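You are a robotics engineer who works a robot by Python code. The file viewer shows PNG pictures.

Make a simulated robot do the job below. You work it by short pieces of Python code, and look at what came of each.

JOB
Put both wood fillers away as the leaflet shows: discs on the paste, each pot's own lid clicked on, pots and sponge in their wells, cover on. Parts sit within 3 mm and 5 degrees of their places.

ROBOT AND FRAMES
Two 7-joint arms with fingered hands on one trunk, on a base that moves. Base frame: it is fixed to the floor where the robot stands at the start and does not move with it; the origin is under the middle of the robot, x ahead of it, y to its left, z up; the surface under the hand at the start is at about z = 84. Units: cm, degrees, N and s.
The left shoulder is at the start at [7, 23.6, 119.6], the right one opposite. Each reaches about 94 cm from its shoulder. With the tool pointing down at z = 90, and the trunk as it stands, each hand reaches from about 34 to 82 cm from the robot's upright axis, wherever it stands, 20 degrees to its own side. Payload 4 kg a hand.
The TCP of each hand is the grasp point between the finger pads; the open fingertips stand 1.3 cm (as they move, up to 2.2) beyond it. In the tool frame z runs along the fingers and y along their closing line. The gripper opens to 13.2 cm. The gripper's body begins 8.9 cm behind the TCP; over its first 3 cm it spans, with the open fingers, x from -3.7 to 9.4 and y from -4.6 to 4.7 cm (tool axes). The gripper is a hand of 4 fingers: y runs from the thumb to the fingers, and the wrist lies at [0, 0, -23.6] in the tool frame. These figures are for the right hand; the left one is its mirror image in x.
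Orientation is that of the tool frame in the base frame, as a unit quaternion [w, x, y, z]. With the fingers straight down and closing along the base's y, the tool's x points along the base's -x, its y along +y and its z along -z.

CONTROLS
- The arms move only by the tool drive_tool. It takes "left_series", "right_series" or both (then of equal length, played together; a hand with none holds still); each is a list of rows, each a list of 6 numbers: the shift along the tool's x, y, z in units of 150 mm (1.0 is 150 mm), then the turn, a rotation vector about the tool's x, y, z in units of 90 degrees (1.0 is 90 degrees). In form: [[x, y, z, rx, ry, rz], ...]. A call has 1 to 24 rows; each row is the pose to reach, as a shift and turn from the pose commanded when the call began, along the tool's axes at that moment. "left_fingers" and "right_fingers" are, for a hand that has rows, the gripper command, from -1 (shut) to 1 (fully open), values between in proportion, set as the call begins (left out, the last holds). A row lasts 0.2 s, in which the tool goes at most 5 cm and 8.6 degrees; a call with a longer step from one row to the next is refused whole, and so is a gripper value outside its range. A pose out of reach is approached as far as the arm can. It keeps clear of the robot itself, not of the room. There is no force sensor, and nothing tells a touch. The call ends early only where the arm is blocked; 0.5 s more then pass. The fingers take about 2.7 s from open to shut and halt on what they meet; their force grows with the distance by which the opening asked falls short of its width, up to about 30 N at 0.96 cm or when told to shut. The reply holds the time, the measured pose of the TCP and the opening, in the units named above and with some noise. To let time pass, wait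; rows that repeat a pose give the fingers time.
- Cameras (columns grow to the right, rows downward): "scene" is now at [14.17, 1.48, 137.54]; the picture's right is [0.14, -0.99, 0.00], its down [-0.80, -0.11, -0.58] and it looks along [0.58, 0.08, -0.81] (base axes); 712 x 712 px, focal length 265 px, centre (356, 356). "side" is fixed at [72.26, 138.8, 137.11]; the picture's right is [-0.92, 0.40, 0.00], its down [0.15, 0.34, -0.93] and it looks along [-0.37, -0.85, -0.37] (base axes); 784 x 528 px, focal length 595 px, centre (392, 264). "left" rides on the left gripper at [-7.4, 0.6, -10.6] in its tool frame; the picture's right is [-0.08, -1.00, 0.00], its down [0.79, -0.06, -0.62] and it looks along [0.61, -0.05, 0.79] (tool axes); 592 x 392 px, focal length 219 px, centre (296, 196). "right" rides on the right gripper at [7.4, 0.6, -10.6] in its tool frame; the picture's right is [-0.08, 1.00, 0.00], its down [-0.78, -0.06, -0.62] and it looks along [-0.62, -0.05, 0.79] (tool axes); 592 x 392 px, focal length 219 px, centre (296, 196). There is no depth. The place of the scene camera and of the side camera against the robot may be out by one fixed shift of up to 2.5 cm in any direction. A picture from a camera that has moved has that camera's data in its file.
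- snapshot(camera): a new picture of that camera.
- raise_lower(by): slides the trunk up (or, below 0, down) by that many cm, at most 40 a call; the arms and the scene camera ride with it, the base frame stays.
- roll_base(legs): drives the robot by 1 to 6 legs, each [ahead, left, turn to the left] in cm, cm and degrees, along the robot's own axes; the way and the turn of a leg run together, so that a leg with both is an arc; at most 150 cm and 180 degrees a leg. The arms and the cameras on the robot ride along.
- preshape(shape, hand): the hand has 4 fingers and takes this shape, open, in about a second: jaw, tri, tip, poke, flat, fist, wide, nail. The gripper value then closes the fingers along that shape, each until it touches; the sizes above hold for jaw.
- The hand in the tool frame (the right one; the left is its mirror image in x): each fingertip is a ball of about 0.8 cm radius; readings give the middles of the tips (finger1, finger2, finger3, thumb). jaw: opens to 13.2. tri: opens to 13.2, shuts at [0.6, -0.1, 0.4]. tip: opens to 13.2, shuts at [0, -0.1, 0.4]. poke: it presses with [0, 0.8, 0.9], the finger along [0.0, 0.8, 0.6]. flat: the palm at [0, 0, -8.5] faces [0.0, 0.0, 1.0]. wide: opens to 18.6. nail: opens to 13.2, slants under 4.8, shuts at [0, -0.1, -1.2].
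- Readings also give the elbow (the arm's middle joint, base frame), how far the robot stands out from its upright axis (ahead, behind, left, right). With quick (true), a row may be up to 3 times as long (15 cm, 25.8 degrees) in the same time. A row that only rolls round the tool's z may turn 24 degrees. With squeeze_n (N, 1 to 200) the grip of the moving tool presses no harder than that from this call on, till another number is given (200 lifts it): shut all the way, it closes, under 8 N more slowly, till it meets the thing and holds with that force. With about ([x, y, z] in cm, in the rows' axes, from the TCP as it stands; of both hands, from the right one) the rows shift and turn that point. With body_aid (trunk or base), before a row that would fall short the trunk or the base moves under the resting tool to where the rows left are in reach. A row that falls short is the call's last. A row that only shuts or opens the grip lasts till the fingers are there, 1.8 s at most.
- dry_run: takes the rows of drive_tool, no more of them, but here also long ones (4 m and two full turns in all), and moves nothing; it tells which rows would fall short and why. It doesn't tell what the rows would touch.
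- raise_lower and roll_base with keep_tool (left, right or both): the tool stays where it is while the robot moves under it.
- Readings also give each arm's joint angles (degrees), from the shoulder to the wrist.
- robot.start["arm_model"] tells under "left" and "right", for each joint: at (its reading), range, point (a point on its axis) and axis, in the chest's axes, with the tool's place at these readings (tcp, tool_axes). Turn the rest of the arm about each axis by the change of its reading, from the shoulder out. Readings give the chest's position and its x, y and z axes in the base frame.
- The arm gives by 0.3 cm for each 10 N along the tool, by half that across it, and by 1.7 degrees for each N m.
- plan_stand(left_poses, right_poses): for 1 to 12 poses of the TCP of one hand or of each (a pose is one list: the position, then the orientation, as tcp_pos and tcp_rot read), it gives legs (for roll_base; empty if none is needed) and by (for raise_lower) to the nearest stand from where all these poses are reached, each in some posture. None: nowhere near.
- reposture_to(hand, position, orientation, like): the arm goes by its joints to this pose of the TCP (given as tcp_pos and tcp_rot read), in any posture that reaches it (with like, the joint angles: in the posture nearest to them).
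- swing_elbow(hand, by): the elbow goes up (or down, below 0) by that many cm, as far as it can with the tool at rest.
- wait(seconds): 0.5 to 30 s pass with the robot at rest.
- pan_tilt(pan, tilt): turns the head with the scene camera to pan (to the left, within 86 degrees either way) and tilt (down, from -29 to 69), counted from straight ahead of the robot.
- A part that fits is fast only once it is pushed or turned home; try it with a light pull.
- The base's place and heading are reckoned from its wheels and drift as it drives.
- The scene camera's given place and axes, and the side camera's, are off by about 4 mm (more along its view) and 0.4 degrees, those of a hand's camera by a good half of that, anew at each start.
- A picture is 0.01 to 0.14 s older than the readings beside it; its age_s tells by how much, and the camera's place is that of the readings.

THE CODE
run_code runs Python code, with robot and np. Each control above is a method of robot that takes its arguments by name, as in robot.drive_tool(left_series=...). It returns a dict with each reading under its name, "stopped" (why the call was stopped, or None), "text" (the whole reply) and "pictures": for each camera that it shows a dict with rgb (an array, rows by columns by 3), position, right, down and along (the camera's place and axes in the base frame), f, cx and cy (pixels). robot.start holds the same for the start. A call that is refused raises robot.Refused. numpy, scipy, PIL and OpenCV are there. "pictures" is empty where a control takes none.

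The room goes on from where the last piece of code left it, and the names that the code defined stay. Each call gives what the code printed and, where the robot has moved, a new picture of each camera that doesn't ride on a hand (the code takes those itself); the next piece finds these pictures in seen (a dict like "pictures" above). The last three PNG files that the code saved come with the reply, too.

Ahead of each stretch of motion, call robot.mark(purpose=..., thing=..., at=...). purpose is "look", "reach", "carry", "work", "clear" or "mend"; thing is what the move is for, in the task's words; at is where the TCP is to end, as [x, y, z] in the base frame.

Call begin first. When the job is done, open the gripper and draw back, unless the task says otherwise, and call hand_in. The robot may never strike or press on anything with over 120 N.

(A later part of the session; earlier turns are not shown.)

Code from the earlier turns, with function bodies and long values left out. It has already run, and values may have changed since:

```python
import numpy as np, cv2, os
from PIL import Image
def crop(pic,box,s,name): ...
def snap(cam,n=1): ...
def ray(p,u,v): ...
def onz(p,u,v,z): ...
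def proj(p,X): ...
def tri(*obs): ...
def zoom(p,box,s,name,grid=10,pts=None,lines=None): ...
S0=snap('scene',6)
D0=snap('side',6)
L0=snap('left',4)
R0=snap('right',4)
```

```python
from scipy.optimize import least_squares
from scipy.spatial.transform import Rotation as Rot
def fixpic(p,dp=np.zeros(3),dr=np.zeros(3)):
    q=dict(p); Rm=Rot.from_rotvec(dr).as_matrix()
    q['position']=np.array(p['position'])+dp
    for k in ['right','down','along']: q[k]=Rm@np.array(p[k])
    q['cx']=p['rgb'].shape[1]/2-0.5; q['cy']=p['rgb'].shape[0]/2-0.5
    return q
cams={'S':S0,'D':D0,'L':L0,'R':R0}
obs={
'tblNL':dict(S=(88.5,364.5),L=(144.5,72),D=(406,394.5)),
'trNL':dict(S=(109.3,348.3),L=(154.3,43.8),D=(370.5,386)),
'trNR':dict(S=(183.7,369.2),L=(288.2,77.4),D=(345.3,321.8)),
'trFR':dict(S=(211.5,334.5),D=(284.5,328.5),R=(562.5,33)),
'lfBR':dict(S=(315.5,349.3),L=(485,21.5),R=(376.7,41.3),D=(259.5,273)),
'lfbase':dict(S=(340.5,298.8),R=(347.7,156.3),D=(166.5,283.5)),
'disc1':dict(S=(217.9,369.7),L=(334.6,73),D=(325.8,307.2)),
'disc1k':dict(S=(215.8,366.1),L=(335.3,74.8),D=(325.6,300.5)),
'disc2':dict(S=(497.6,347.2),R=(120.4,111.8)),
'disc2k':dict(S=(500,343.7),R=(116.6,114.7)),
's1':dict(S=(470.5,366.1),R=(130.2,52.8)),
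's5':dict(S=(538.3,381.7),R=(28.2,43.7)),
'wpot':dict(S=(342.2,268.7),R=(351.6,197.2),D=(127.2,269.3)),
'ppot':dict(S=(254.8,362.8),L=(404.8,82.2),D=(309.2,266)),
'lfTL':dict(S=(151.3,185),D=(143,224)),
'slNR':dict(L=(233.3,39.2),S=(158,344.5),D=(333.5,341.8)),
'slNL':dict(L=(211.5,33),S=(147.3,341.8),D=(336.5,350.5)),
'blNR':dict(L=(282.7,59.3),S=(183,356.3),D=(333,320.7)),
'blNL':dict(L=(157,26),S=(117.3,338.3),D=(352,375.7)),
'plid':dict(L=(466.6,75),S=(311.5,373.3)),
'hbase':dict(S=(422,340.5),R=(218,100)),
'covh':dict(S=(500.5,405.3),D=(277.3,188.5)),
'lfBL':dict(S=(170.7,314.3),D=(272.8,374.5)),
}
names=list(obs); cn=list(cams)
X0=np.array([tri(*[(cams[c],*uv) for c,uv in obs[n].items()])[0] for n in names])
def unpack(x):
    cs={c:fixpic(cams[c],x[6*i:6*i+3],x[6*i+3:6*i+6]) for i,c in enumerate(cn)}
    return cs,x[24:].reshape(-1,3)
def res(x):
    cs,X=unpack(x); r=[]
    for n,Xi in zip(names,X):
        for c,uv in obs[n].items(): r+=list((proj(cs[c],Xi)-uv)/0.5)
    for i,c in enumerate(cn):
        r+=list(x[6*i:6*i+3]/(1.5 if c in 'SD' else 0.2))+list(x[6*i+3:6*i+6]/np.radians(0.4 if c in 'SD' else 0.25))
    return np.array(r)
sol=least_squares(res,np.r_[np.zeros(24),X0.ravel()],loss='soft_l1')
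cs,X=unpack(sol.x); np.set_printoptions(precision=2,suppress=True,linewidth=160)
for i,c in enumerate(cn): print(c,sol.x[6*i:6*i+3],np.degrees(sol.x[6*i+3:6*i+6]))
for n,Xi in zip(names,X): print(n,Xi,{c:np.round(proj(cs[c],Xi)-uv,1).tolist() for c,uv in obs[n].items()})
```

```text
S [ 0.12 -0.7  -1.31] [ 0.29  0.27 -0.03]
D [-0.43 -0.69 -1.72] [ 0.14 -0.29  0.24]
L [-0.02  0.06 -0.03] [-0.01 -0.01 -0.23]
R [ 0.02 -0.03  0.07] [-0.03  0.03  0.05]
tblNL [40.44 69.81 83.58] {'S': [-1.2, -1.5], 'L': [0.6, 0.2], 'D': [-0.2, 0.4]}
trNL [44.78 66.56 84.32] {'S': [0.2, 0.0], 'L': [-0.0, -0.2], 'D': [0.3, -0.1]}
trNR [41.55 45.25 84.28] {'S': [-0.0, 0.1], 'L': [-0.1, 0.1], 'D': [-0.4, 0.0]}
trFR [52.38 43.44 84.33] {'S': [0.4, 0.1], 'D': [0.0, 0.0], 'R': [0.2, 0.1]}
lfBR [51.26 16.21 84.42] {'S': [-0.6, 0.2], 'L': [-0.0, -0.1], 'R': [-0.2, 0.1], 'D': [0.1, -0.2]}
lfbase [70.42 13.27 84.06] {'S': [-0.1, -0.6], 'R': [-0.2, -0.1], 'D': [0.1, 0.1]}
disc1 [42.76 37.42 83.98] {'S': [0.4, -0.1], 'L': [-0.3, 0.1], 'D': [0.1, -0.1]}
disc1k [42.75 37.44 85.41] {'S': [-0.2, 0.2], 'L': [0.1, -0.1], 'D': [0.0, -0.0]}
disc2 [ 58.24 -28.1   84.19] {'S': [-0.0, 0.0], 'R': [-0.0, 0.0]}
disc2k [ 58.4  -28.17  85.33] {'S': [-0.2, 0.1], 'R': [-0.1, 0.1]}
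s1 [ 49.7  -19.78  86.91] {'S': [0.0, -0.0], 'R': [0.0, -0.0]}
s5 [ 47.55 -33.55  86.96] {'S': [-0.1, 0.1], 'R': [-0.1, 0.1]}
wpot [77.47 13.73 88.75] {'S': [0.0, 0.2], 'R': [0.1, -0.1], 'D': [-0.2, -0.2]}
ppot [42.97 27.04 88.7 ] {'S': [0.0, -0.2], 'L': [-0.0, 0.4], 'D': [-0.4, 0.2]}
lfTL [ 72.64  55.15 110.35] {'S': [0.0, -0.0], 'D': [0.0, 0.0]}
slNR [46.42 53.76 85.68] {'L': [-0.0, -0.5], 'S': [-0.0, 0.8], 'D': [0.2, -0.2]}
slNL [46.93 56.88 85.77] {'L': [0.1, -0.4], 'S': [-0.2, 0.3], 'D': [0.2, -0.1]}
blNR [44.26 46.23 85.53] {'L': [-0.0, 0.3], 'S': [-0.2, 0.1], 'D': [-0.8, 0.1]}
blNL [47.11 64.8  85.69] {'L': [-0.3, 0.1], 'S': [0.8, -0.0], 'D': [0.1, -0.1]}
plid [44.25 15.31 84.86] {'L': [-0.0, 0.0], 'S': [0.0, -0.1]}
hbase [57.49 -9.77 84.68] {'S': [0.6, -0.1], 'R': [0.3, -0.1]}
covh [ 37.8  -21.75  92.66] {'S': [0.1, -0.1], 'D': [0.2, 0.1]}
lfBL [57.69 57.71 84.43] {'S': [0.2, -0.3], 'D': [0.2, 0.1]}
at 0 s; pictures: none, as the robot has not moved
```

```python
S,D,L,R=cs['S'],cs['D'],cs['L'],cs['R']
ZT=83.85
print('table far-left',onz(D,16.5,453.5,ZT),'near-right',onz(S,604,517,ZT),onz(D,311,199,ZT),'far right',onz(S,563,318,ZT))
print('far edge',onz(S,325,265,ZT),onz(R,380,211,ZT),onz(D,60,367,ZT))
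print('wlid',onz(D,108.3,362.3,84.85), onz(D,88.5,366,84.85), onz(D,128.3,359,84.85))
for uv in [(101.7,333.5),(117.5,333.5),(126,321.5)]: print('sponge bottom',onz(D,*uv,ZT))
for h in [86.5,86.85,87.2]:
    print(h,[onz(D,*uv,h) for uv in [(99.8,319.5),(116,319),(123.7,307),(109,307.3)]])
print('leaf base BL',onz(D,142,395,ZT+.2))
# leaflet top right
o,d=ray(D,170.5,159); print('leaf TR',o+d*(110.35-o[2])/d[2])
print('helmet top',tri((S,405,222),(D,138,165)))
for uv in [(112.5,272),(141.5,267)]: print('wpot rim',onz(D,*uv,88.75))
for uv in [(296,268),(322,265)]: print('ppot rim',onz(D,*uv,88.75))
for uv in [(430,421),(531,463)]: print('cover bottom',onz(S,*uv,ZT))
for h in [90,90.5,91]:
  print(h,[onz(S,*uv,h) for uv in [(437.7,407.5),(549,451),(553,413.5),(448,374.5)]])
  print(h,[onz(D,*uv,h) for uv in [(260,209),(293,207),(294,187.5),(266,189)]])
zoom(D,(240,175,320,240),14,'a.png',grid=10)
zoom(D,(80,250,180,390),7.5,'b.png',grid=10)
print(onz(D,30,400,ZT))
print('sign',tri((S,450,64),(D,103,52)),tri((S,424,210),(D,86,176)), tri((S,450,64),(D,66,61)))
```

```text
table far-left [92.14 61.98 83.85] near-right [ 23.82 -39.98  83.85] [ 24.06 -37.98  83.85] far right [ 71.09 -47.31  83.85]
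far edge [85.23 20.88 83.85] [86.47 22.41 83.85] [88.65 40.83 83.85]
wlid [81.29 44.25 84.85] [84.17 44.2  84.85] [78.32 44.44 84.85]
sponge bottom [82.68 31.27 83.85]
sponge bottom [80.08 32.41 83.85]
sponge bottom [78.62 28.03 83.85]
86.5 [array([82.54, 30.99, 86.5 ]), array([79.89, 31.94, 86.5 ]), array([78.58, 27.27, 86.5 ]), array([81.09, 26.31, 86.5 ])]
86.85 [array([82.46, 31.76, 86.85]), array([79.83, 32.7 , 86.85]), array([78.53, 28.06, 86.85]), array([81.02, 27.11, 86.85])]
87.2 [array([82.39, 32.52, 87.2 ]), array([79.78, 33.46, 87.2 ]), array([78.48, 28.85, 87.2 ]), array([80.95, 27.91, 87.2 ])]
leaf base BL [76.72 54.82 84.05]
leaf TR [ 66.07  13.48 110.35]
helmet top (array([ 72.12,  -1.82, 106.4 ]), [array([ 0.3, -0.9]), array([0.5, 0.7])])
wpot rim [80.18 14.18 88.75]
wpot rim [74.7  13.7  88.75]
ppot rim [45.67 27.05 88.75]
ppot rim [40.31 27.63 88.75]
cover bottom [ 36.91 -11.32  83.85]
cover bottom [ 31.18 -29.9   83.85]
90 [array([ 37.13, -11.39,  90.  ]), array([ 31.64, -29.79,  90.  ]), array([ 38.84, -32.4 ,  90.  ]), array([ 44.76, -13.74,  90.  ])]
90 [array([ 44.64, -13.21,  90.  ]), array([ 36.26, -11.48,  90.  ]), array([ 30.92, -30.96,  90.  ]), array([ 38.88, -32.64,  90.  ])]
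90.5 [array([ 36.88, -11.26,  90.5 ]), array([ 31.45, -29.46,  90.5 ]), array([ 38.57, -32.05,  90.5 ]), array([ 44.43, -13.58,  90.5 ])]
90.5 [array([ 44.94, -11.54,  90.5 ]), array([36.65, -9.83, 90.5 ]), array([ 31.37, -29.09,  90.5 ]), array([ 39.24, -30.76,  90.5 ])]
91 [array([ 36.64, -11.12,  91.  ]), array([ 31.27, -29.13,  91.  ]), array([ 38.31, -31.69,  91.  ]), array([ 44.1 , -13.43,  91.  ])]
91 [array([45.24, -9.88, 91.  ]), array([37.04, -8.18, 91.  ]), array([ 31.83, -27.23,  91.  ]), array([ 39.61, -28.88,  91.  ])]
[91.99 49.25 83.85]
sign (array([ 75.24,  -5.14, 129.43]), [array([ 0.7, -3.4]), array([0.5, 1.8])]) (array([ 83.01,  -6.46, 104.  ]), [array([ 0.2, -0.8]), array([0.5, 0.7])]) (array([ 82.47,  -5.84, 128.2 ]), [array([-0.1,  0.3]), array([-0.1, -0.2])])
at 0 s; pictures: a.png, b.png
```

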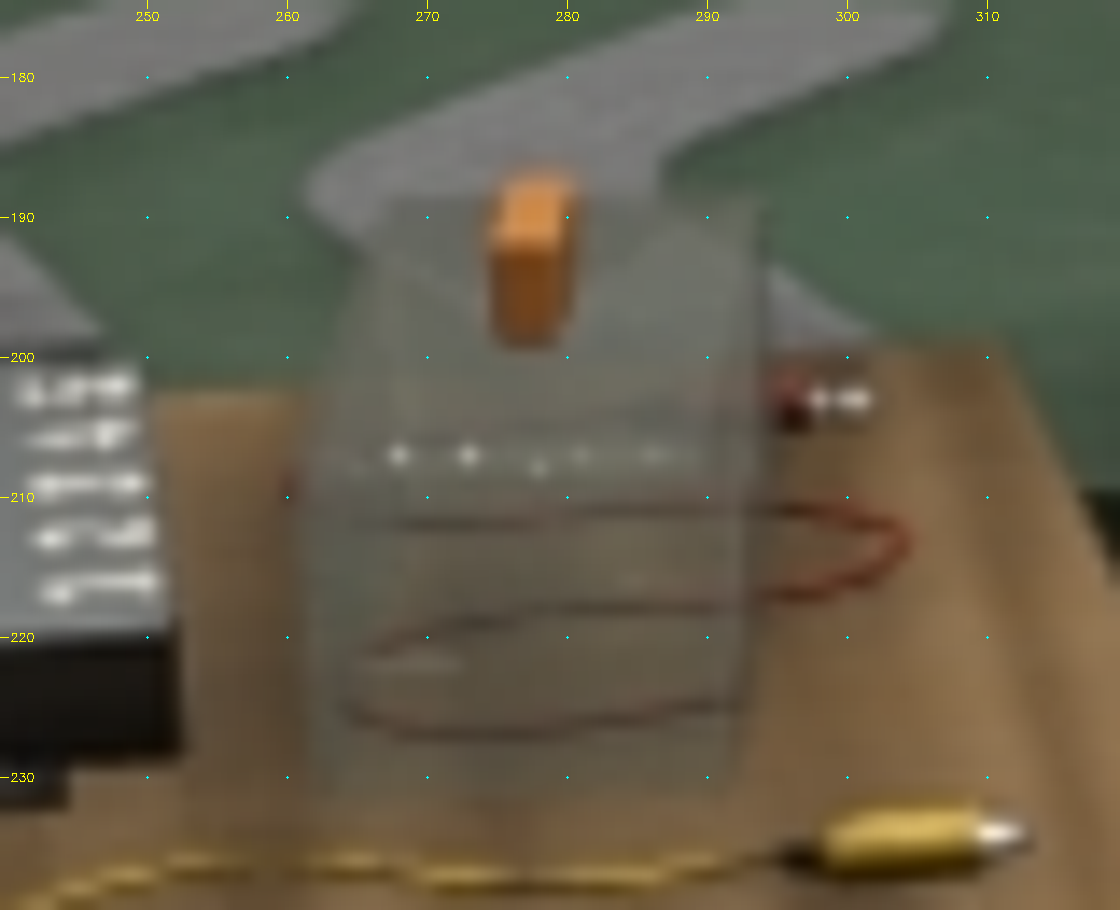

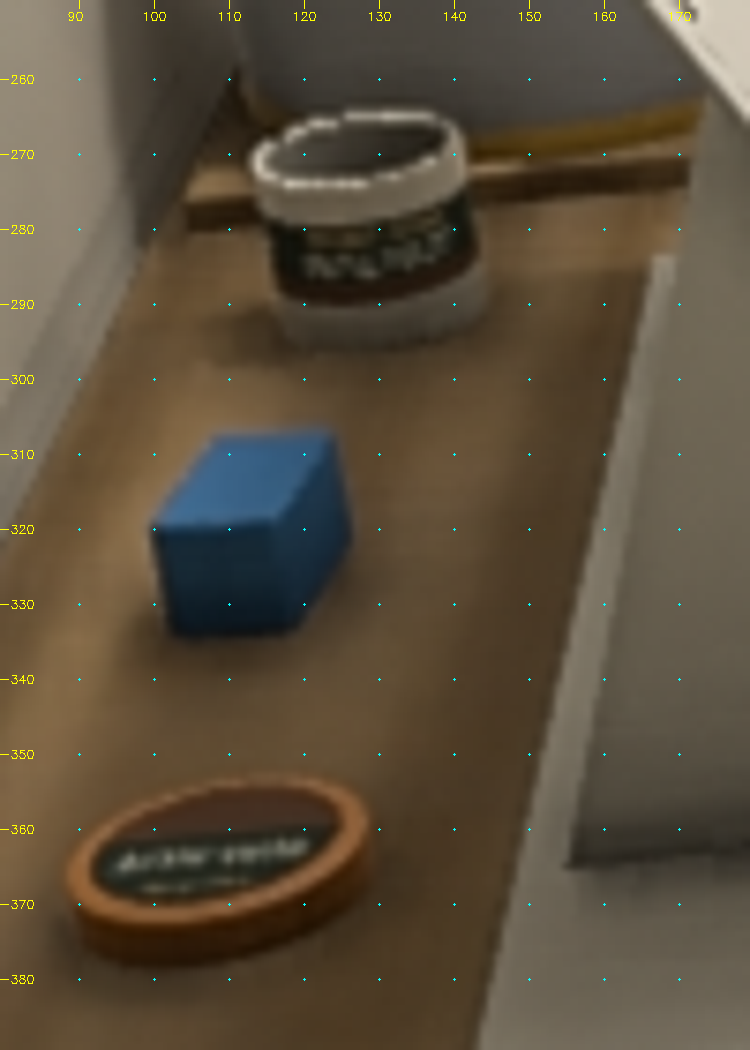

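```python
zoom(D,(160,0,420,190),5,'a.png',grid=20)
zoom(S,(300,0,460,250),4.4,'b.png',grid=20)
zoom(D,(340,0,560,528),2.1,'c.png',grid=40)
TA=np.radians(-8.6); U=np.array([np.cos(TA),np.sin(TA),0]); V=np.array([-np.sin(TA),np.cos(TA),0])
def uvz(X): return np.array([X@U,X@V,X[2]])
def W(u,v,z): return u*U+v*V+np.array([0,0,z])
print('support',uvz(onz(D,156,364,84.05)),uvz(onz(D,248,353.5,84.05)))
v0=uvz(onz(D,156,364,84.05))[1]
o,d=ray(D,173,263); print(uvz(o+d*(v0-o@V)/(d@V)))
for n,Xi in zip(names,X): print(n,uvz(Xi))
print('leg',uvz(onz(S,248,449,0)),uvz(onz(S,441,513,0)),uvz(onz(S,466,548,0)))
print('base',[onz(S,*uv,z) for z in (20,25) for uv in [(335,504),(392,514),(289,541),(432,568)]])
print(tri((S,335,504),(L,331,118)))
```

```text
support [66.54 57.03 84.05] [51.97 57.51 84.05]
[ 61.6   57.03 101.21]
tblNL [29.54 75.08 83.58]
trNL [34.32 72.5  84.32]
trNR [34.32 50.96 84.28]
trFR [45.29 50.78 84.33]
lfBR [48.26 23.7  84.42]
lfbase [67.65 23.65 84.06]
disc1 [36.69 43.39 83.98]
disc1k [36.67 43.41 85.41]
disc2 [ 61.78 -19.08  84.19]
disc2k [ 61.96 -19.12  85.33]
s1 [ 52.1  -12.13  86.91]
s5 [ 52.03 -26.06  86.96]
wpot [74.54 25.16 88.75]
ppot [38.44 33.17 88.7 ]
lfTL [ 63.57  65.39 110.35]
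slNR [37.86 60.1  85.68]
slNL [37.9  63.25 85.77]
blNR [36.85 52.33 85.53]
blNL [36.89 71.11 85.69]
plid [41.46 21.76 84.86]
hbase [58.31 -1.06 84.68]
covh [ 40.63 -15.85  92.66]
lfBL [48.41 65.69 84.43]
leg [35.92 66.75  0.  ] [ 35.52 -29.58   0.  ] [ 25.79 -40.86   0.  ]
base [array([25.66, 10.86, 20.  ]), array([ 25.39, -11.07,  20.  ]), array([11.87, 25.1 , 20.  ]), array([ 11.35, -25.58,  20.  ]), array([25.17, 10.42, 25.  ]), array([ 24.91, -10.56,  25.  ]), array([11.97, 24.05, 25.  ]), array([ 11.48, -24.45,  25.  ])]
(array([20.47, 17.96, 23.94]), [array([-22.5,  11.7]), array([18.1, -9.6])])
at 0 s; pictures: a.png, b.png, c.png
```

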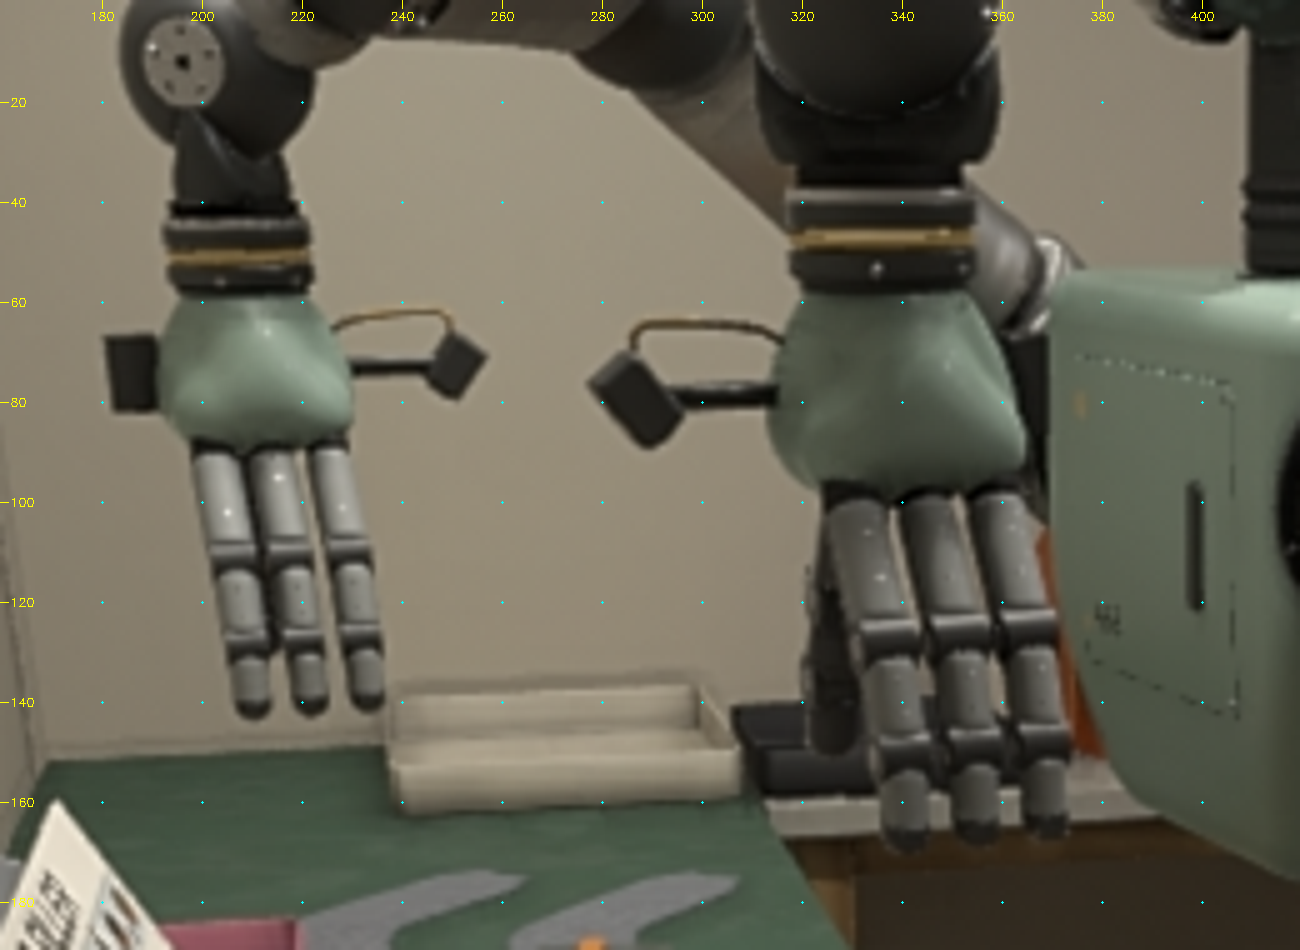

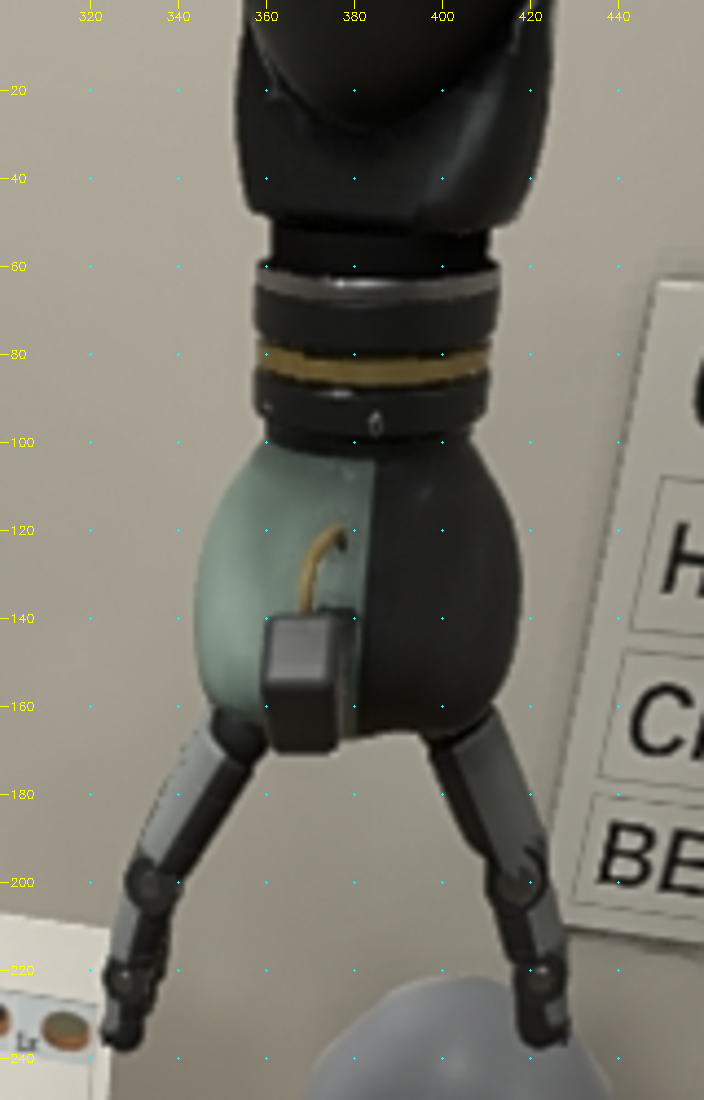

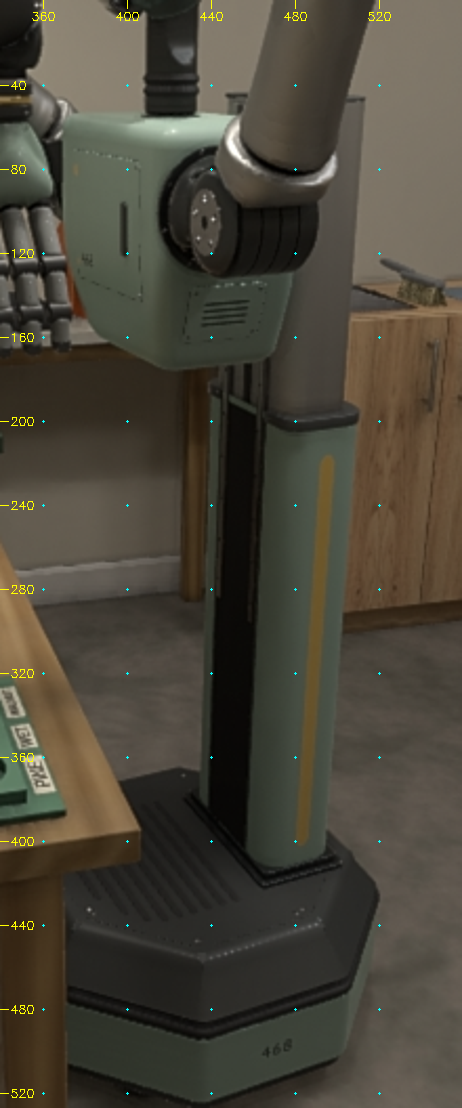

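```python
AM=robot.start['arm_model']
def fk(h,q):
    m=AM[h]; Rm=np.eye(3); t=np.zeros(3); pts=[]
    for i in range(7):
        a=np.array(m['axis'][i],float); a/=np.linalg.norm(a); p=np.array(m['point'][i],float)
        pts.append(Rm@p+t)
        Ri=Rot.from_rotvec(a*np.radians(q[i]-m['at'][i])).as_matrix()
        t=Rm@(p-Ri@p)+t; Rm=Rm@Ri
    return Rm@np.array(m['tcp'])+t, Rm@np.array(m['tool_axes']).T, np.array(pts)
def Rz(a): return Rot.from_euler('z',a,degrees=True).as_matrix()
RD=np.diag([-1.,1,-1])
def down(yaw): return Rz(yaw)@RD        # yaw 0 = start orientation
def quat(Rm):
    x,y,z,w=Rot.from_matrix(Rm).as_quat(); return [w,x,y,z]
def q2R(q): return Rot.from_quat([q[1],q[2],q[3],q[0]]).as_matrix()
def ik(h,p,Rm,q0,wm=0.02,wq=0.0):
    rg=np.array(AM[h]['range']); mid=rg.mean(1); half=(rg[:,1]-rg[:,0])/2
    def r(q):
        pp,RR,_=fk(h,q)
        return np.r_[(pp-p)*3,Rot.from_matrix(RR@Rm.T).as_rotvec()*100,wm*30*((q-mid)/half)**3,wq*(q-q0)]
    s=least_squares(r,np.clip(q0,rg[:,0]+1.01,rg[:,1]-1.01),bounds=(rg[:,0]+1,rg[:,1]-1),max_nfev=60)
    pp,RR,pts=fk(h,s.x)
    return s.x,np.linalg.norm(pp-p)+np.linalg.norm(Rot.from_matrix(RR@Rm.T).as_rotvec())*30,np.minimum(s.x-rg[:,0],rg[:,1]-s.x).min(),pts
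print(fk('left',AM['left']['at'])[:2])
Y=-8.6
def pose(u,v,z,yaw): return list(np.round(W(u,v,z),2))+list(np.round(quat(down(yaw+Y)),4))
LP=[pose(38.4,33.2,87.5,90),pose(41,67.5,88,90),pose(74.5,25.2,87.5,90),pose(74.5,25.2,118,90),pose(73.8,56,85.3,90),pose(73.8,56,116,90),pose(75.2,41.6,86,180),pose(75.2,41.6,116,180),pose(41,56,88,90)]
RP=[pose(61.8,-19,85.5,0),pose(40.6,-15.8,92,90),pose(41,56,90,90),pose(41,61.7,93,90),pose(41,61.7,102,90)]
r=robot.plan_stand(left_poses=LP); print(r['text'])
r=robot.plan_stand(right_poses=RP); print(r['text'])
r=robot.plan_stand(left_poses=LP,right_poses=RP); print(r['text'])
```

```text
(array([40.69, 43.59, -3.46]), array([[-1.  ,  0.  ,  0.01],
       [ 0.  ,  1.  ,  0.  ],
       [-0.01,  0.  , -1.  ]]))
legs: [[30.0, 0.0, 0.0]]
by: 20.0
legs: [[15.0, 37.5, 0.0]]
by: 0.0
legs: None
by: None
at 0 s; pictures: scene, side
```

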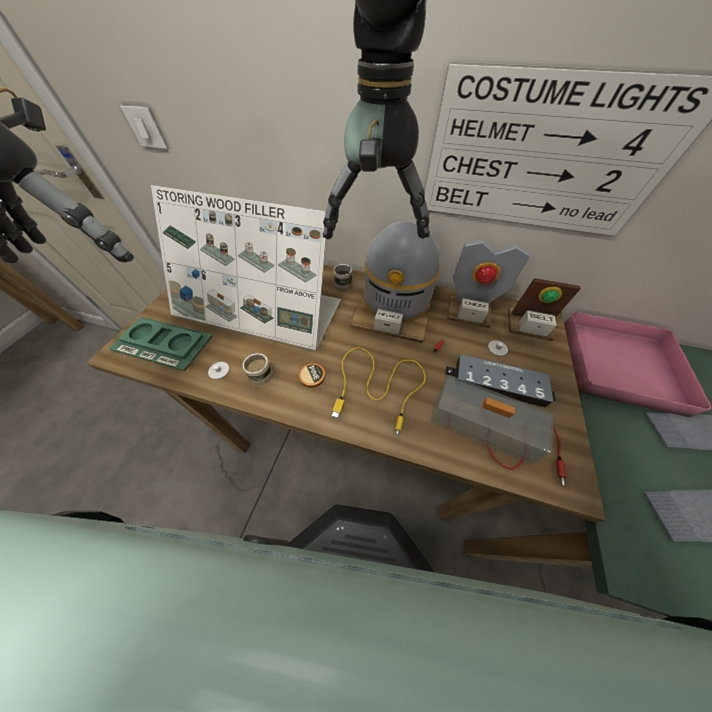

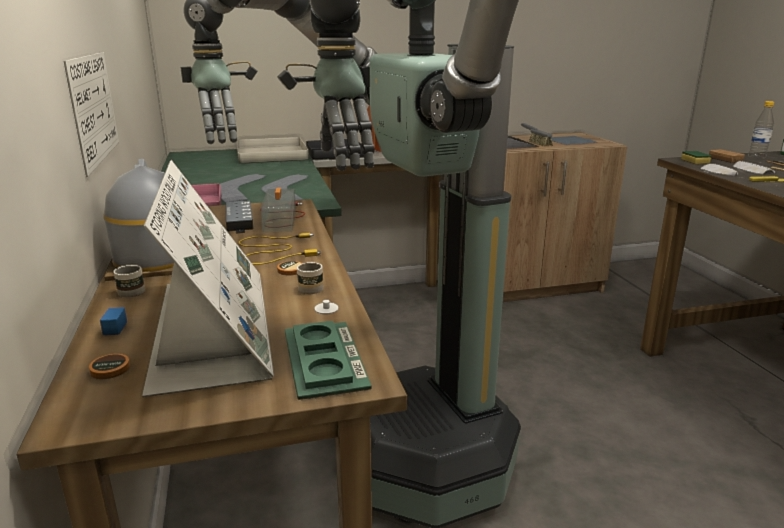

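```python
import time
def jac(h,q):
    m=AM[h]; Rm=np.eye(3); t=np.zeros(3); P_=[];A_=[]
    for i in range(7):
        a=AXS[h][i]; p=PTS[h][i]
        P_.append(Rm@p+t); A_.append(Rm@a)
        th=np.radians(q[i]-m['at'][i]); K=KS[h][i]
        Ri=np.eye(3)+np.sin(th)*K+(1-np.cos(th))*K@K
        t=Rm@(p-Ri@p)+t; Rm=Rm@Ri
    pp=Rm@np.array(m['tcp'])+t; RR=Rm@np.array(m['tool_axes']).T
    P_=np.array(P_);A_=np.array(A_)
    J=np.r_[np.cross(A_,pp-P_).T,A_.T*20]
    return pp,RR,P_,J
AXS={h:[np.array(a)/np.linalg.norm(a) for a in AM[h]['axis']] for h in AM}
PTS={h:np.array(AM[h]['point'],float) for h in AM}
KS={h:[np.array([[0,-a[2],a[1]],[a[2],0,-a[0]],[-a[1],a[0],0]]) for a in AXS[h]] for h in AM}
RG={h:np.array(AM[h]['range'],float) for h in AM}
def dik(h,p,Rm,q0,n=25,k=0.3):
    q=np.array(q0,float); rg=RG[h]; mid=rg.mean(1); half=(rg[:,1]-rg[:,0])/2
    for i in range(n):
        pp,RR,P_,J=jac(h,q)
        E=Rm@RR.T; w=Rot.from_matrix(E).as_rotvec()
        e=np.r_[p-pp,w*20]; ne=np.linalg.norm(e)
        if ne>8: e*=8/ne
        s=(q-mid)/half
        Wi=np.diag(1/(1+20*s**10))
        Ji=Wi@J.T@np.linalg.inv(J@Wi@J.T+1.0*np.eye(6))
        dq=Ji@e+(np.eye(7)-Ji@J)@(-k*s**5)*(i<n-4)
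        q=np.clip(q+np.degrees(dq),rg[:,0]+1,rg[:,1]-1)
    pp,RR,P_,J=jac(h,q)
    err=np.linalg.norm(pp-p)+20*np.linalg.norm(Rot.from_matrix(Rm@RR.T).as_rotvec())
    return q,err,np.minimum(q-rg[:,0],rg[:,1]-q),P_
def segdist(a,b,c,d):
    ts=np.linspace(0,1,20)[:,None]; A=a+(b-a)*ts
    s=np.clip(((A-c)@(d-c))/((d-c)@(d-c)),0,1)[:,None]
    return np.linalg.norm(A-(c+(d-c)*s),axis=1).min()
LE=(np.array([63.6,23.7,110.4]),np.array([63.6,65.5,110.4]))
def evalstand(st,h,poses,verbose=False):
    u,v,hd,zc=st; C=np.array([u+.36,v,zc]); RC=Rz(hd); q=np.array(AM[h]['at']); out=[]
    for (pu,pv,pz,yaw) in poses:
        q,err,mg,P_=dik(h,RC.T@(np.array([pu,pv,pz])-C),RC.T@down(yaw),q)
        Pw=P_@RC.T+C
        cl=min(segdist(Pw[3],Pw[4],*LE),segdist(Pw[4],Pw[5],*LE))
        out.append((err,mg.min(),mg.argmin()+1,cl))
        if verbose: print((pu,pv,pz,yaw),'err %.1f'%err,np.round(q),'cl %.1f'%cl,'elbow',Pw[3])
    return np.array(out)
LPs=[(38.4,33.2,87.5,90),(41,67.5,88,90),(60,35,118,90),(74.5,25.2,116,90),(74.5,25.2,87.5,90),(74.5,25.2,116,90),(41,56,88,90),(36.7,43.4,85.5,90),(41.5,21.8,85.3,90),(73.8,56,116,90),(73.8,56,85.3,90),(75.2,41.6,116,180),(75.2,41.6,86,180),(41,61.7,86,90)]
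t0=time.time()
for st in [(12,30,0,130),(15,25,0,130),(18,25,0,130),(18,25,0,140),(18,15,0,130),(20,20,0,125),(22,20,0,135),(15,25,-15,130),(15,35,-15,130)]:
    o=evalstand(st,'left',LPs); print(st,'\n err',o[:,0].round(1),'\n mg',o[:,1].round(),o[:,2],'\n cl',o[:,3].round())
print(time.time()-t0)
```

```text
(12, 30, 0, 130) 
 err [29.1  0.  12.7 36.2 45.7 36.2  0.  22.  43.4  5.8 19.5 19.9 31.4  0. ] 
 mg [1. 8. 1. 1. 1. 1. 2. 1. 1. 1. 1. 1. 1. 6.] [1. 4. 2. 2. 1. 2. 4. 1. 1. 2. 1. 2. 1. 4.] 
 cl [21. 23. 33. 31. 20. 31. 22. 22. 17. 30. 13. 30. 17. 21.]
(15, 25, 0, 130) 
 err [28.1  0.   5.1 27.6 38.  27.6  1.5 21.7 38.8  0.6 12.9 10.8 23.9  0. ] 
 mg [ 1. 10.  1.  1.  1.  1.  1.  1.  1.  1.  1.  1.  1.  6.] [1. 4. 2. 2. 1. 2. 4. 1. 1. 2. 1. 2. 1. 4.] 
 cl [19. 23. 32. 32. 19. 32. 21. 19. 17. 31. 12. 31. 16. 22.]
(18, 25, 0, 130) 
 err [33.5  0.   3.7 24.7 35.9 24.7  6.  27.8 40.4  0.   9.3  7.3 21.1  0. ] 
 mg [1. 6. 1. 1. 1. 1. 1. 1. 1. 3. 1. 1. 1. 3.] [1. 4. 2. 2. 1. 2. 4. 1. 1. 2. 1. 2. 1. 4.] 
 cl [16. 23. 32. 33. 19. 33. 19. 16. 16. 31. 12. 32. 16. 21.]
(18, 25, 0, 140) 
 err [40.6  0.   0.   0.   0.   0.   0.   0.   0.   0.   0.   0.   0.   0. ] 
 mg [ 1. 19. 18. 17. 18. 17. 12. 12. 15. 10. 21. 14. 20. 18.] [1. 4. 5. 5. 5. 5. 4. 4. 5. 5. 5. 5. 5. 4.] 
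 cl [21. 23. 31. 31. 11. 31. 20. 21. 16. 31. 10. 31. 12. 21.]
(18, 15, 0, 130) 
 err [23.8  0.   0.  13.  25.2 13.   0.   7.4  0.   0.   0.   0.   0.   0. ] 
 mg [ 1. 19.  6.  1.  1.  1.  5.  1.  8.  3. 17.  8. 17. 14.] [1. 4. 2. 2. 1. 2. 4. 4. 4. 5. 5. 5. 5. 4.] 
 cl [16. 23. 31. 32. 17. 32. 22. 20. 16. 31. 10. 31. 12. 22.]
(20, 20, 0, 125) 
 err [30.8  0.   0.  17.9 24.7 17.9 10.5 21.1  0.   0.   0.   0.   0.   0.5] 
 mg [ 1.  6.  1.  1.  1.  1.  1.  1.  6.  2. 14.  9. 16.  1.] [1. 4. 2. 2. 1. 2. 4. 4. 4. 5. 5. 5. 5. 4.] 
 cl [12. 23. 31. 32. 16. 32. 19. 14. 16. 31. 10. 31. 12. 22.]
(22, 20, 0, 135) 
 err [39.5  0.   0.  15.  32.9 15.   0.   1.9  0.   0.   0.   0.   0.   0. ] 
 mg [ 1. 15.  4.  1.  1.  1.  3.  1. 14.  6. 19. 12. 19. 11.] [1. 4. 2. 2. 1. 2. 4. 4. 5. 5. 5. 5. 5. 4.] 
 cl [15. 23. 31. 33. 20. 33. 21. 20. 14. 31. 10. 31. 12. 22.]
(15, 25, -15, 130) 
 err [28.3  0.   0.   8.5 20.7  8.5  7.6 11.2  0.   1.3  0.   0.   0.   0. ] 
 mg [ 1.  6.  8.  1.  1.  1.  1.  1. 15.  1. 16.  6. 17.  3.] [1. 4. 2. 2. 1. 2. 4. 4. 4. 3. 5. 5. 5. 4.] 
 cl [15. 23. 31. 32. 18. 32. 19. 14. 16. 31. 10. 31. 12. 22.]
(15, 35, -15, 130) 
 err [32.   6.3  2.8 21.9 32.5 21.9 13.6 32.8 41.   0.   2.3  2.7 15.7  6.5] 
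 mg [1. 1. 1. 1. 1. 1. 1. 1. 1. 9. 1. 1. 1. 1.] [1. 4. 2. 2. 1. 2. 4. 1. 1. 2. 1. 2. 1. 4.] 
 cl [17. 21. 32. 33. 21. 33. 14. 15. 14. 31. 10. 32. 16. 17.]
3.935459852218628
at 0 s; pictures: none, as the robot has not moved
```

```python
print(fk('left',AM['right']['at'])[:2])
def evalstand(st,h,poses,verbose=False,q0=None,n=25):
    u,v,hd,zc=st; C=np.array([u+.36,v,zc]); RC=Rz(hd); q=np.array(AM[h]['at'] if q0 is None else q0,float); out=[]
    for (pu,pv,pz,yaw) in poses:
        q,err,mg,P_=dik(h,RC.T@(np.array([pu,pv,pz])-C),RC.T@down(yaw),q,n=n)
        Pw=P_@RC.T+C
        cl=min(segdist(Pw[3],Pw[4],*LE),segdist(Pw[4],Pw[5],*LE))
        out.append((err,mg.min(),mg.argmin()+1,cl))
        if verbose: print((pu,pv,pz,yaw),'err %.1f'%err,np.round(q),'cl %.1f'%cl,'elbow',Pw[3].round())
    return np.array(out)
qL=np.array([100,30,-100,80,-60,50,-30.])
for st in [(18,25,0,140),(15,28,0,135),(12,30,0,135),(15,35,0,140)]:
    print(st); o=evalstand(st,'left',LPs,True,qL)
```

```text
(array([55.2 , -3.75, -5.27]), array([[ 1.  , -0.  ,  0.01],
       [-0.  , -1.  ,  0.  ],
       [ 0.01, -0.  , -1.  ]]))
(18, 25, 0, 140)
(38.4, 33.2, 87.5, 90) err 0.0 [  69.   14. -124.  128.  -71.  -39.   23.] cl 17.2 elbow [ 57.  54. 126.]
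(41, 67.5, 88, 90) err 0.0 [ 37.  91. -88. 124. -44. -25. -68.] cl 22.6 elbow [ 26.  83. 138.]
(60, 35, 118, 90) err 0.0 [ 126.   27. -115.  124.  -66.   23.    5.] cl 31.4 elbow [ 52.  61. 158.]
(74.5, 25.2, 116, 90) err 0.0 [ 116.    3. -119.   81.  -67.   30.  -13.] cl 31.2 elbow [ 57.  48. 154.]
(74.5, 25.2, 87.5, 90) err 0.0 [  75.   -0. -109.   55.  -66.   -2.  -33.] cl 10.9 elbow [ 58.  45. 130.]
(74.5, 25.2, 116, 90) err 0.0 [ 116.    3. -119.   81.  -67.   30.  -13.] cl 31.2 elbow [ 57.  48. 154.]
(41, 56, 88, 90) err 0.0 [ 43.  75. -92. 132. -57. -39. -45.] cl 20.4 elbow [ 33.  81. 131.]
(36.7, 43.4, 85.5, 90) err 0.0 [  52.   45. -112.  132.  -68.  -52.   -8.] cl 21.0 elbow [ 45.  71. 123.]
(41.5, 21.8, 85.3, 90) err 0.0 [  68.   -3. -120.  108.  -69.  -29.   21.] cl 16.3 elbow [ 57.  44. 126.]
(73.8, 56, 116, 90) err 0.0 [ 121.   43. -127.   94.  -74.   22.  -43.] cl 31.0 elbow [ 49.  70. 153.]
(73.8, 56, 85.3, 90) err 0.0 [  70.   39. -101.   70.  -63.   -6.  -59.] cl 10.3 elbow [ 52.  68. 130.]
(75.2, 41.6, 116, 180) err 0.0 [ 118.   25. -122.   92.  -70.   25.   64.] cl 31.5 elbow [ 54.  61. 154.]
(75.2, 41.6, 86, 180) err 0.0 [  73.   22. -105.   67.  -64.   -6.   45.] cl 11.6 elbow [ 57.  59. 130.]
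(41, 61.7, 86, 90) err 0.0 [ 36.  83. -89. 126. -46. -33. -60.] cl 21.3 elbow [ 29.  82. 134.]
(15, 28, 0, 135)
(38.4, 33.2, 87.5, 90) err 0.0 [  82.    7. -122.  130.  -69.  -27.   30.] cl 19.1 elbow [ 56.  53. 129.]
(41, 67.5, 88, 90) err 0.0 [ 50.  90. -89. 131. -59. -24. -56.] cl 22.5 elbow [ 25.  86. 133.]
(60, 35, 118, 90) err 0.0 [ 131.   21. -115.  114.  -66.   32.    2.] cl 31.4 elbow [ 48.  61. 156.]
(74.5, 25.2, 116, 90) err 0.0 [ 120.   -6. -123.   66.  -69.   41.  -19.] cl 31.2 elbow [ 53.  45. 151.]
(74.5, 25.2, 87.5, 90) err 0.0 [  81.   -8. -112.   46.  -68.    8.  -33.] cl 10.9 elbow [ 55.  44. 129.]
(74.5, 25.2, 116, 90) err 0.0 [ 120.   -6. -123.   66.  -69.   41.  -19.] cl 31.2 elbow [ 53.  45. 151.]
(41, 56, 88, 90) err 0.0 [  68.   69. -107.  138.  -69.  -33.  -26.] cl 20.3 elbow [ 36.  83. 129.]
(36.7, 43.4, 85.5, 90) err 0.0 [  72.   32. -122.  137.  -71.  -40.   13.] cl 18.6 elbow [ 51.  67. 124.]
(41.5, 21.8, 85.3, 90) err 0.0 [  79.   -7. -117.  109.  -69.  -19.   25.] cl 17.9 elbow [ 55.  44. 127.]
(73.8, 56, 116, 90) err 0.0 [ 126.   34. -129.   86.  -75.   30.  -43.] cl 31.0 elbow [ 48.  69. 151.]
(73.8, 56, 85.3, 90) err 0.0 [  79.   35. -107.   70.  -65.   -0.  -54.] cl 10.2 elbow [ 52.  69. 129.]
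(75.2, 41.6, 116, 180) err 0.0 [ 122.   17. -124.   81.  -71.   34.   61.] cl 31.5 elbow [ 52.  59. 152.]
(75.2, 41.6, 86, 180) err 0.0 [  81.   17. -110.   64.  -66.    2.   49.] cl 11.6 elbow [ 56.  58. 129.]
(41, 61.7, 86, 90) err 0.0 [ 52.  80. -93. 132. -62. -31. -45.] cl 20.6 elbow [ 29.  85. 129.]
(12, 30, 0, 135)
(38.4, 33.2, 87.5, 90) err 0.0 [  83.    7. -120.  125.  -68.  -23.   25.] cl 20.9 elbow [ 53.  55. 129.]
(41, 67.5, 88, 90) err 0.0 [ 58.  84. -92. 129. -64. -23. -50.] cl 22.4 elbow [ 25.  88. 131.]
(60, 35, 118, 90) err 0.0 [ 130.   16. -116.  106.  -66.   33.   -2.] cl 31.4 elbow [ 46.  60. 156.]
(74.5, 25.2, 116, 90) err 0.0 [ 117.  -15. -129.   49.  -72.   49.  -27.] cl 31.2 elbow [ 49.  42. 148.]
(74.5, 25.2, 87.5, 90) err 0.2 [  78.  -22. -130.   20.  -65.   28.  -37.] cl 10.0 elbow [ 49.  38. 127.]
(74.5, 25.2, 116, 90) err 0.0 [ 117.  -15. -129.   49.  -72.   49.  -27.] cl 31.2 elbow [ 49.  42. 148.]
(41, 56, 88, 90) err 0.0 [  74.   62. -111.  134.  -69.  -29.  -21.] cl 20.7 elbow [ 37.  83. 129.]
(36.7, 43.4, 85.5, 90) err 0.0 [  75.   29. -120.  133.  -70.  -35.   11.] cl 20.6 elbow [ 49.  68. 125.]
(41.5, 21.8, 85.3, 90) err 0.0 [  79.   -8. -116.  102.  -69.  -16.   20.] cl 19.5 elbow [ 52.  46. 127.]
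(73.8, 56, 116, 90) err 0.0 [ 123.   28. -129.   78.  -75.   33.  -45.] cl 31.0 elbow [ 47.  67. 151.]
(73.8, 56, 85.3, 90) err 0.0 [  79.   28. -108.   60.  -66.    3.  -56.] cl 10.2 elbow [ 50.  67. 128.]
(75.2, 41.6, 116, 180) err 0.0 [ 120.   10. -126.   70.  -72.   38.   56.] cl 31.5 elbow [ 50.  57. 151.]
(75.2, 41.6, 86, 180) err 0.0 [  80.    9. -110.   50.  -67.    6.   44.] cl 11.2 elbow [ 53.  56. 128.]
(41, 61.7, 86, 90) err 0.0 [ 61.  73. -99. 130. -65. -29. -39.] cl 20.6 elbow [ 30.  86. 128.]
(15, 35, 0, 140)
(38.4, 33.2, 87.5, 90) err 0.0 [  73.   -2. -121.  114.  -69.  -28.   26.] cl 19.7 elbow [ 55.  54. 128.]
(41, 67.5, 88, 90) err 0.0 [ 46.  75. -91. 128. -59. -34. -47.] cl 21.7 elbow [ 30.  91. 132.]
(60, 35, 118, 90) err 0.0 [ 123.   10. -113.  108.  -64.   26.    7.] cl 31.4 elbow [ 52.  61. 158.]
(74.5, 25.2, 116, 90) err 0.0 [ 112.  -18. -123.   51.  -70.   41.  -20.] cl 31.2 elbow [ 53.  45. 151.]
(74.5, 25.2, 87.5, 90) err 7.6 [  75.  -22. -142.   24.  -53.   32.  -21.] cl 10.3 elbow [ 52.  44. 130.]
(74.5, 25.2, 116, 90) err 0.0 [ 112.  -18. -123.   51.  -70.   41.  -20.] cl 31.2 elbow [ 53.  45. 151.]
(41, 56, 88, 90) err 0.0 [  63.   51. -110.  130.  -67.  -39.  -15.] cl 19.3 elbow [ 43.  83. 128.]
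(36.7, 43.4, 85.5, 90) err 0.0 [  65.   18. -121.  124.  -70.  -41.   15.] cl 18.2 elbow [ 52.  67. 125.]
(41.5, 21.8, 85.3, 90) err 0.0 [  65.  -14. -113.   88.  -73.  -24.   14.] cl 18.6 elbow [ 51.  47. 125.]
(73.8, 56, 116, 90) err 0.0 [ 118.   29. -123.   88.  -72.   25.  -34.] cl 31.0 elbow [ 51.  73. 153.]
(73.8, 56, 85.3, 90) err 0.0 [  72.   25. -104.   62.  -64.   -5.  -52.] cl 10.3 elbow [ 53.  70. 129.]
(75.2, 41.6, 116, 180) err 0.0 [ 115.    9. -121.   77.  -69.   30.   67.] cl 31.5 elbow [ 54.  61. 153.]
(75.2, 41.6, 86, 180) err 0.0 [  73.    4. -106.   46.  -66.   -1.   45.] cl 11.6 elbow [ 55.  58. 129.]
(41, 61.7, 86, 90) err 0.0 [ 49.  64. -97. 127. -62. -40. -36.] cl 19.3 elbow [ 35.  88. 128.]
at 0 s; pictures: none, as the robot has not moved
```

```python
def RPs(yd,yc): return [(61.8,-19,100,yd),(61.8,-19,85.5,yd),(45,10,100,yd),(41,56,98,yd),(41,56,88,yd),(40.6,-15.8,100,yc),(40.6,-15.8,92,yc),(38,20,102,yc),(41,61.7,102,yc),(41,61.7,92.5,yc)]
for st in [(15,30,0,135),(15,38,0,135),(15,42,0,135),(18,30,15,135),(18,25,20,135),(18,25,25,130),(20,25,30,135),(20,20,30,135),(22,25,15,135)]:
    o=evalstand(st,'right',RPs(0,90)); print(st,'\n R err',o[:,0].round(1),' mg',o[:,1].round(),o[:,2])
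    o=evalstand(st,'left',LPs,False,qL); print(' L err',o[:,0].round(1),' mg',o[:,1].round(),o[:,2])
```

```text
(15, 30, 0, 135) 
 R err [ 0.   0.   4.1 14.8 14.4  0.   0.  10.  24.1 25.7]  mg [ 8. 20.  1.  1.  1.  7. 14.  1.  1.  1.] [5. 5. 4. 2. 2. 4. 4. 4. 2. 2.]
 L err [0. 0. 0. 0. 0. 0. 0. 0. 0. 0. 0. 0. 0. 0.]  mg [16. 11. 19. 14. 11. 14.  6.  8. 13. 10. 19. 13. 18. 11.] [5. 4. 5. 2. 2. 2. 4. 4. 2. 5. 5. 5. 5. 4.]
(15, 38, 0, 135) 
 R err [ 0.   0.   3.7  2.   1.1  0.   0.  17.8 10.4 10.3]  mg [ 7. 21.  1.  1.  1. 19. 25.  1.  1.  1.] [5. 5. 4. 2. 2. 4. 4. 4. 2. 2.]
 L err [ 0.   0.   0.   3.4 10.   3.4  0.   0.   0.   0.   0.   0.   0.   0. ]  mg [14.  7. 20.  1.  1.  1.  6. 14.  3. 12. 18. 14. 17.  9.] [2. 4. 5. 2. 2. 2. 4. 5. 2. 5. 5. 5. 5. 4.]
(15, 42, 0, 135) 
 R err [ 0.   0.   1.8  0.   0.   0.   0.  21.5 49.2 56.8]  mg [ 7. 21.  1.  4.  5. 26. 31.  1.  1.  1.] [5. 5. 4. 2. 2. 4. 4. 4. 1. 1.]
 L err [ 0.   0.   0.   9.8 16.5  9.8  0.   0.   2.7  0.   0.   0.   0.   0. ]  mg [ 9.  6. 21.  1.  1.  1.  8. 15.  1. 13. 18. 14. 16.  9.] [2. 4. 5. 2. 2. 2. 4. 5. 2. 5. 5. 5. 5. 4.]
(18, 30, 15, 135) 
 R err [ 0.   0.  23.2 50.9 59.1 28.9 12.4 30.8 54.7 61.7]  mg [25. 36.  1.  1.  1.  1.  1.  1.  1.  1.] [5. 5. 4. 1. 1. 1. 1. 2. 1. 1.]
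 L err [ 0.   0.   0.   7.5 14.5  7.5  0.   0.   0.   0.   0.   0.   0.   0. ]  mg [14. 15. 22.  1.  1.  1. 10. 12.  2. 13. 18. 15. 15. 14.] [5. 4. 5. 2. 2. 2. 4. 4. 2. 5. 5. 5. 2. 4.]
(18, 25, 20, 135) 
 R err [ 0.   0.  22.2  4.2  4.2  8.   0.  31.9 57.  63.5]  mg [24. 36.  1.  1.  1.  1.  3.  1.  1.  1.] [4. 4. 4. 2. 2. 4. 4. 1. 1. 1.]
 L err [ 0.   0.   0.   7.  13.9  7.   0.   0.   0.   0.   0.   0.   0.   0. ]  mg [16. 17. 21.  1.  1.  1. 14. 12.  6. 12. 17. 15. 12. 17.] [5. 5. 5. 2. 2. 2. 4. 4. 2. 5. 5. 5. 2. 5.]
(18, 25, 25, 130) 
 R err [ 0.   0.  34.2 45.7 52.9 34.2 24.5 53.1 50.2 56. ]  mg [20. 29.  1.  1.  1.  1.  1.  1.  1.  1.] [4. 4. 4. 1. 1. 1. 1. 1. 1. 1.]
 L err [ 0.   0.   0.  13.3 19.  13.3  0.   0.   0.   0.   0.   0.   0.   0. ]  mg [14. 14. 21.  1.  1.  1. 11.  7.  2. 11. 16.  5.  5. 15.] [4. 5. 5. 2. 2. 2. 4. 4. 2. 5. 5. 2. 2. 5.]
(20, 25, 30, 135) 
 R err [ 0.   0.  38.1 46.6 54.8 28.3 16.2 43.3  3.3  4.1]  mg [17. 31.  1.  1.  1.  1.  1.  1.  1.  1.] [2. 4. 4. 1. 1. 1. 1. 4. 2. 2.]
 L err [ 0.   0.   0.  16.7 21.9 27.1  4.   0.   0.  14.3  0.  14.5  0.   8.5]  mg [14. 17. 18.  1.  1.  1.  1.  7.  6.  1. 14.  1.  2.  1.] [2. 5. 2. 2. 2. 2. 2. 6. 6. 2. 2. 2. 2. 2.]
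(20, 20, 30, 135) 
 R err [ 0.   0.  33.3 51.9 59.6 30.8 15.5 18.3 12.4 14.3]  mg [13. 26.  1.  1.  1.  1.  1.  1.  1.  1.] [4. 4. 4. 1. 1. 1. 1. 4. 2. 2.]
 L err [ 0.   0.   0.  10.6 17.4 10.6  0.   0.   0.   0.   0.   0.   0.5  0. ]  mg [16. 17. 22.  1.  1.  1. 16. 14.  7. 12. 13.  8.  1. 18.] [5. 5. 5. 2. 2. 2. 5. 4. 2. 5. 2. 2. 2. 5.]
(22, 25, 15, 135) 
 R err [ 0.   0.  25.4 13.1 12.6 12.   0.6 38.9 62.6 69.4]  mg [19. 32.  1.  1.  1.  1.  1.  1.  1.  1.] [4. 4. 4. 2. 2. 4. 4. 1. 1. 1.]
 L err [0. 0. 0. 0. 0. 0. 0. 0. 0. 0. 0. 0. 0. 0.]  mg [11. 15. 21.  9.  6.  9.  6.  5.  6. 13. 19. 16. 18. 12.] [4. 4. 5. 2. 2. 2. 4. 4. 2. 5. 5. 5. 5. 4.]
at 0 s; pictures: none, as the robot has not moved
```

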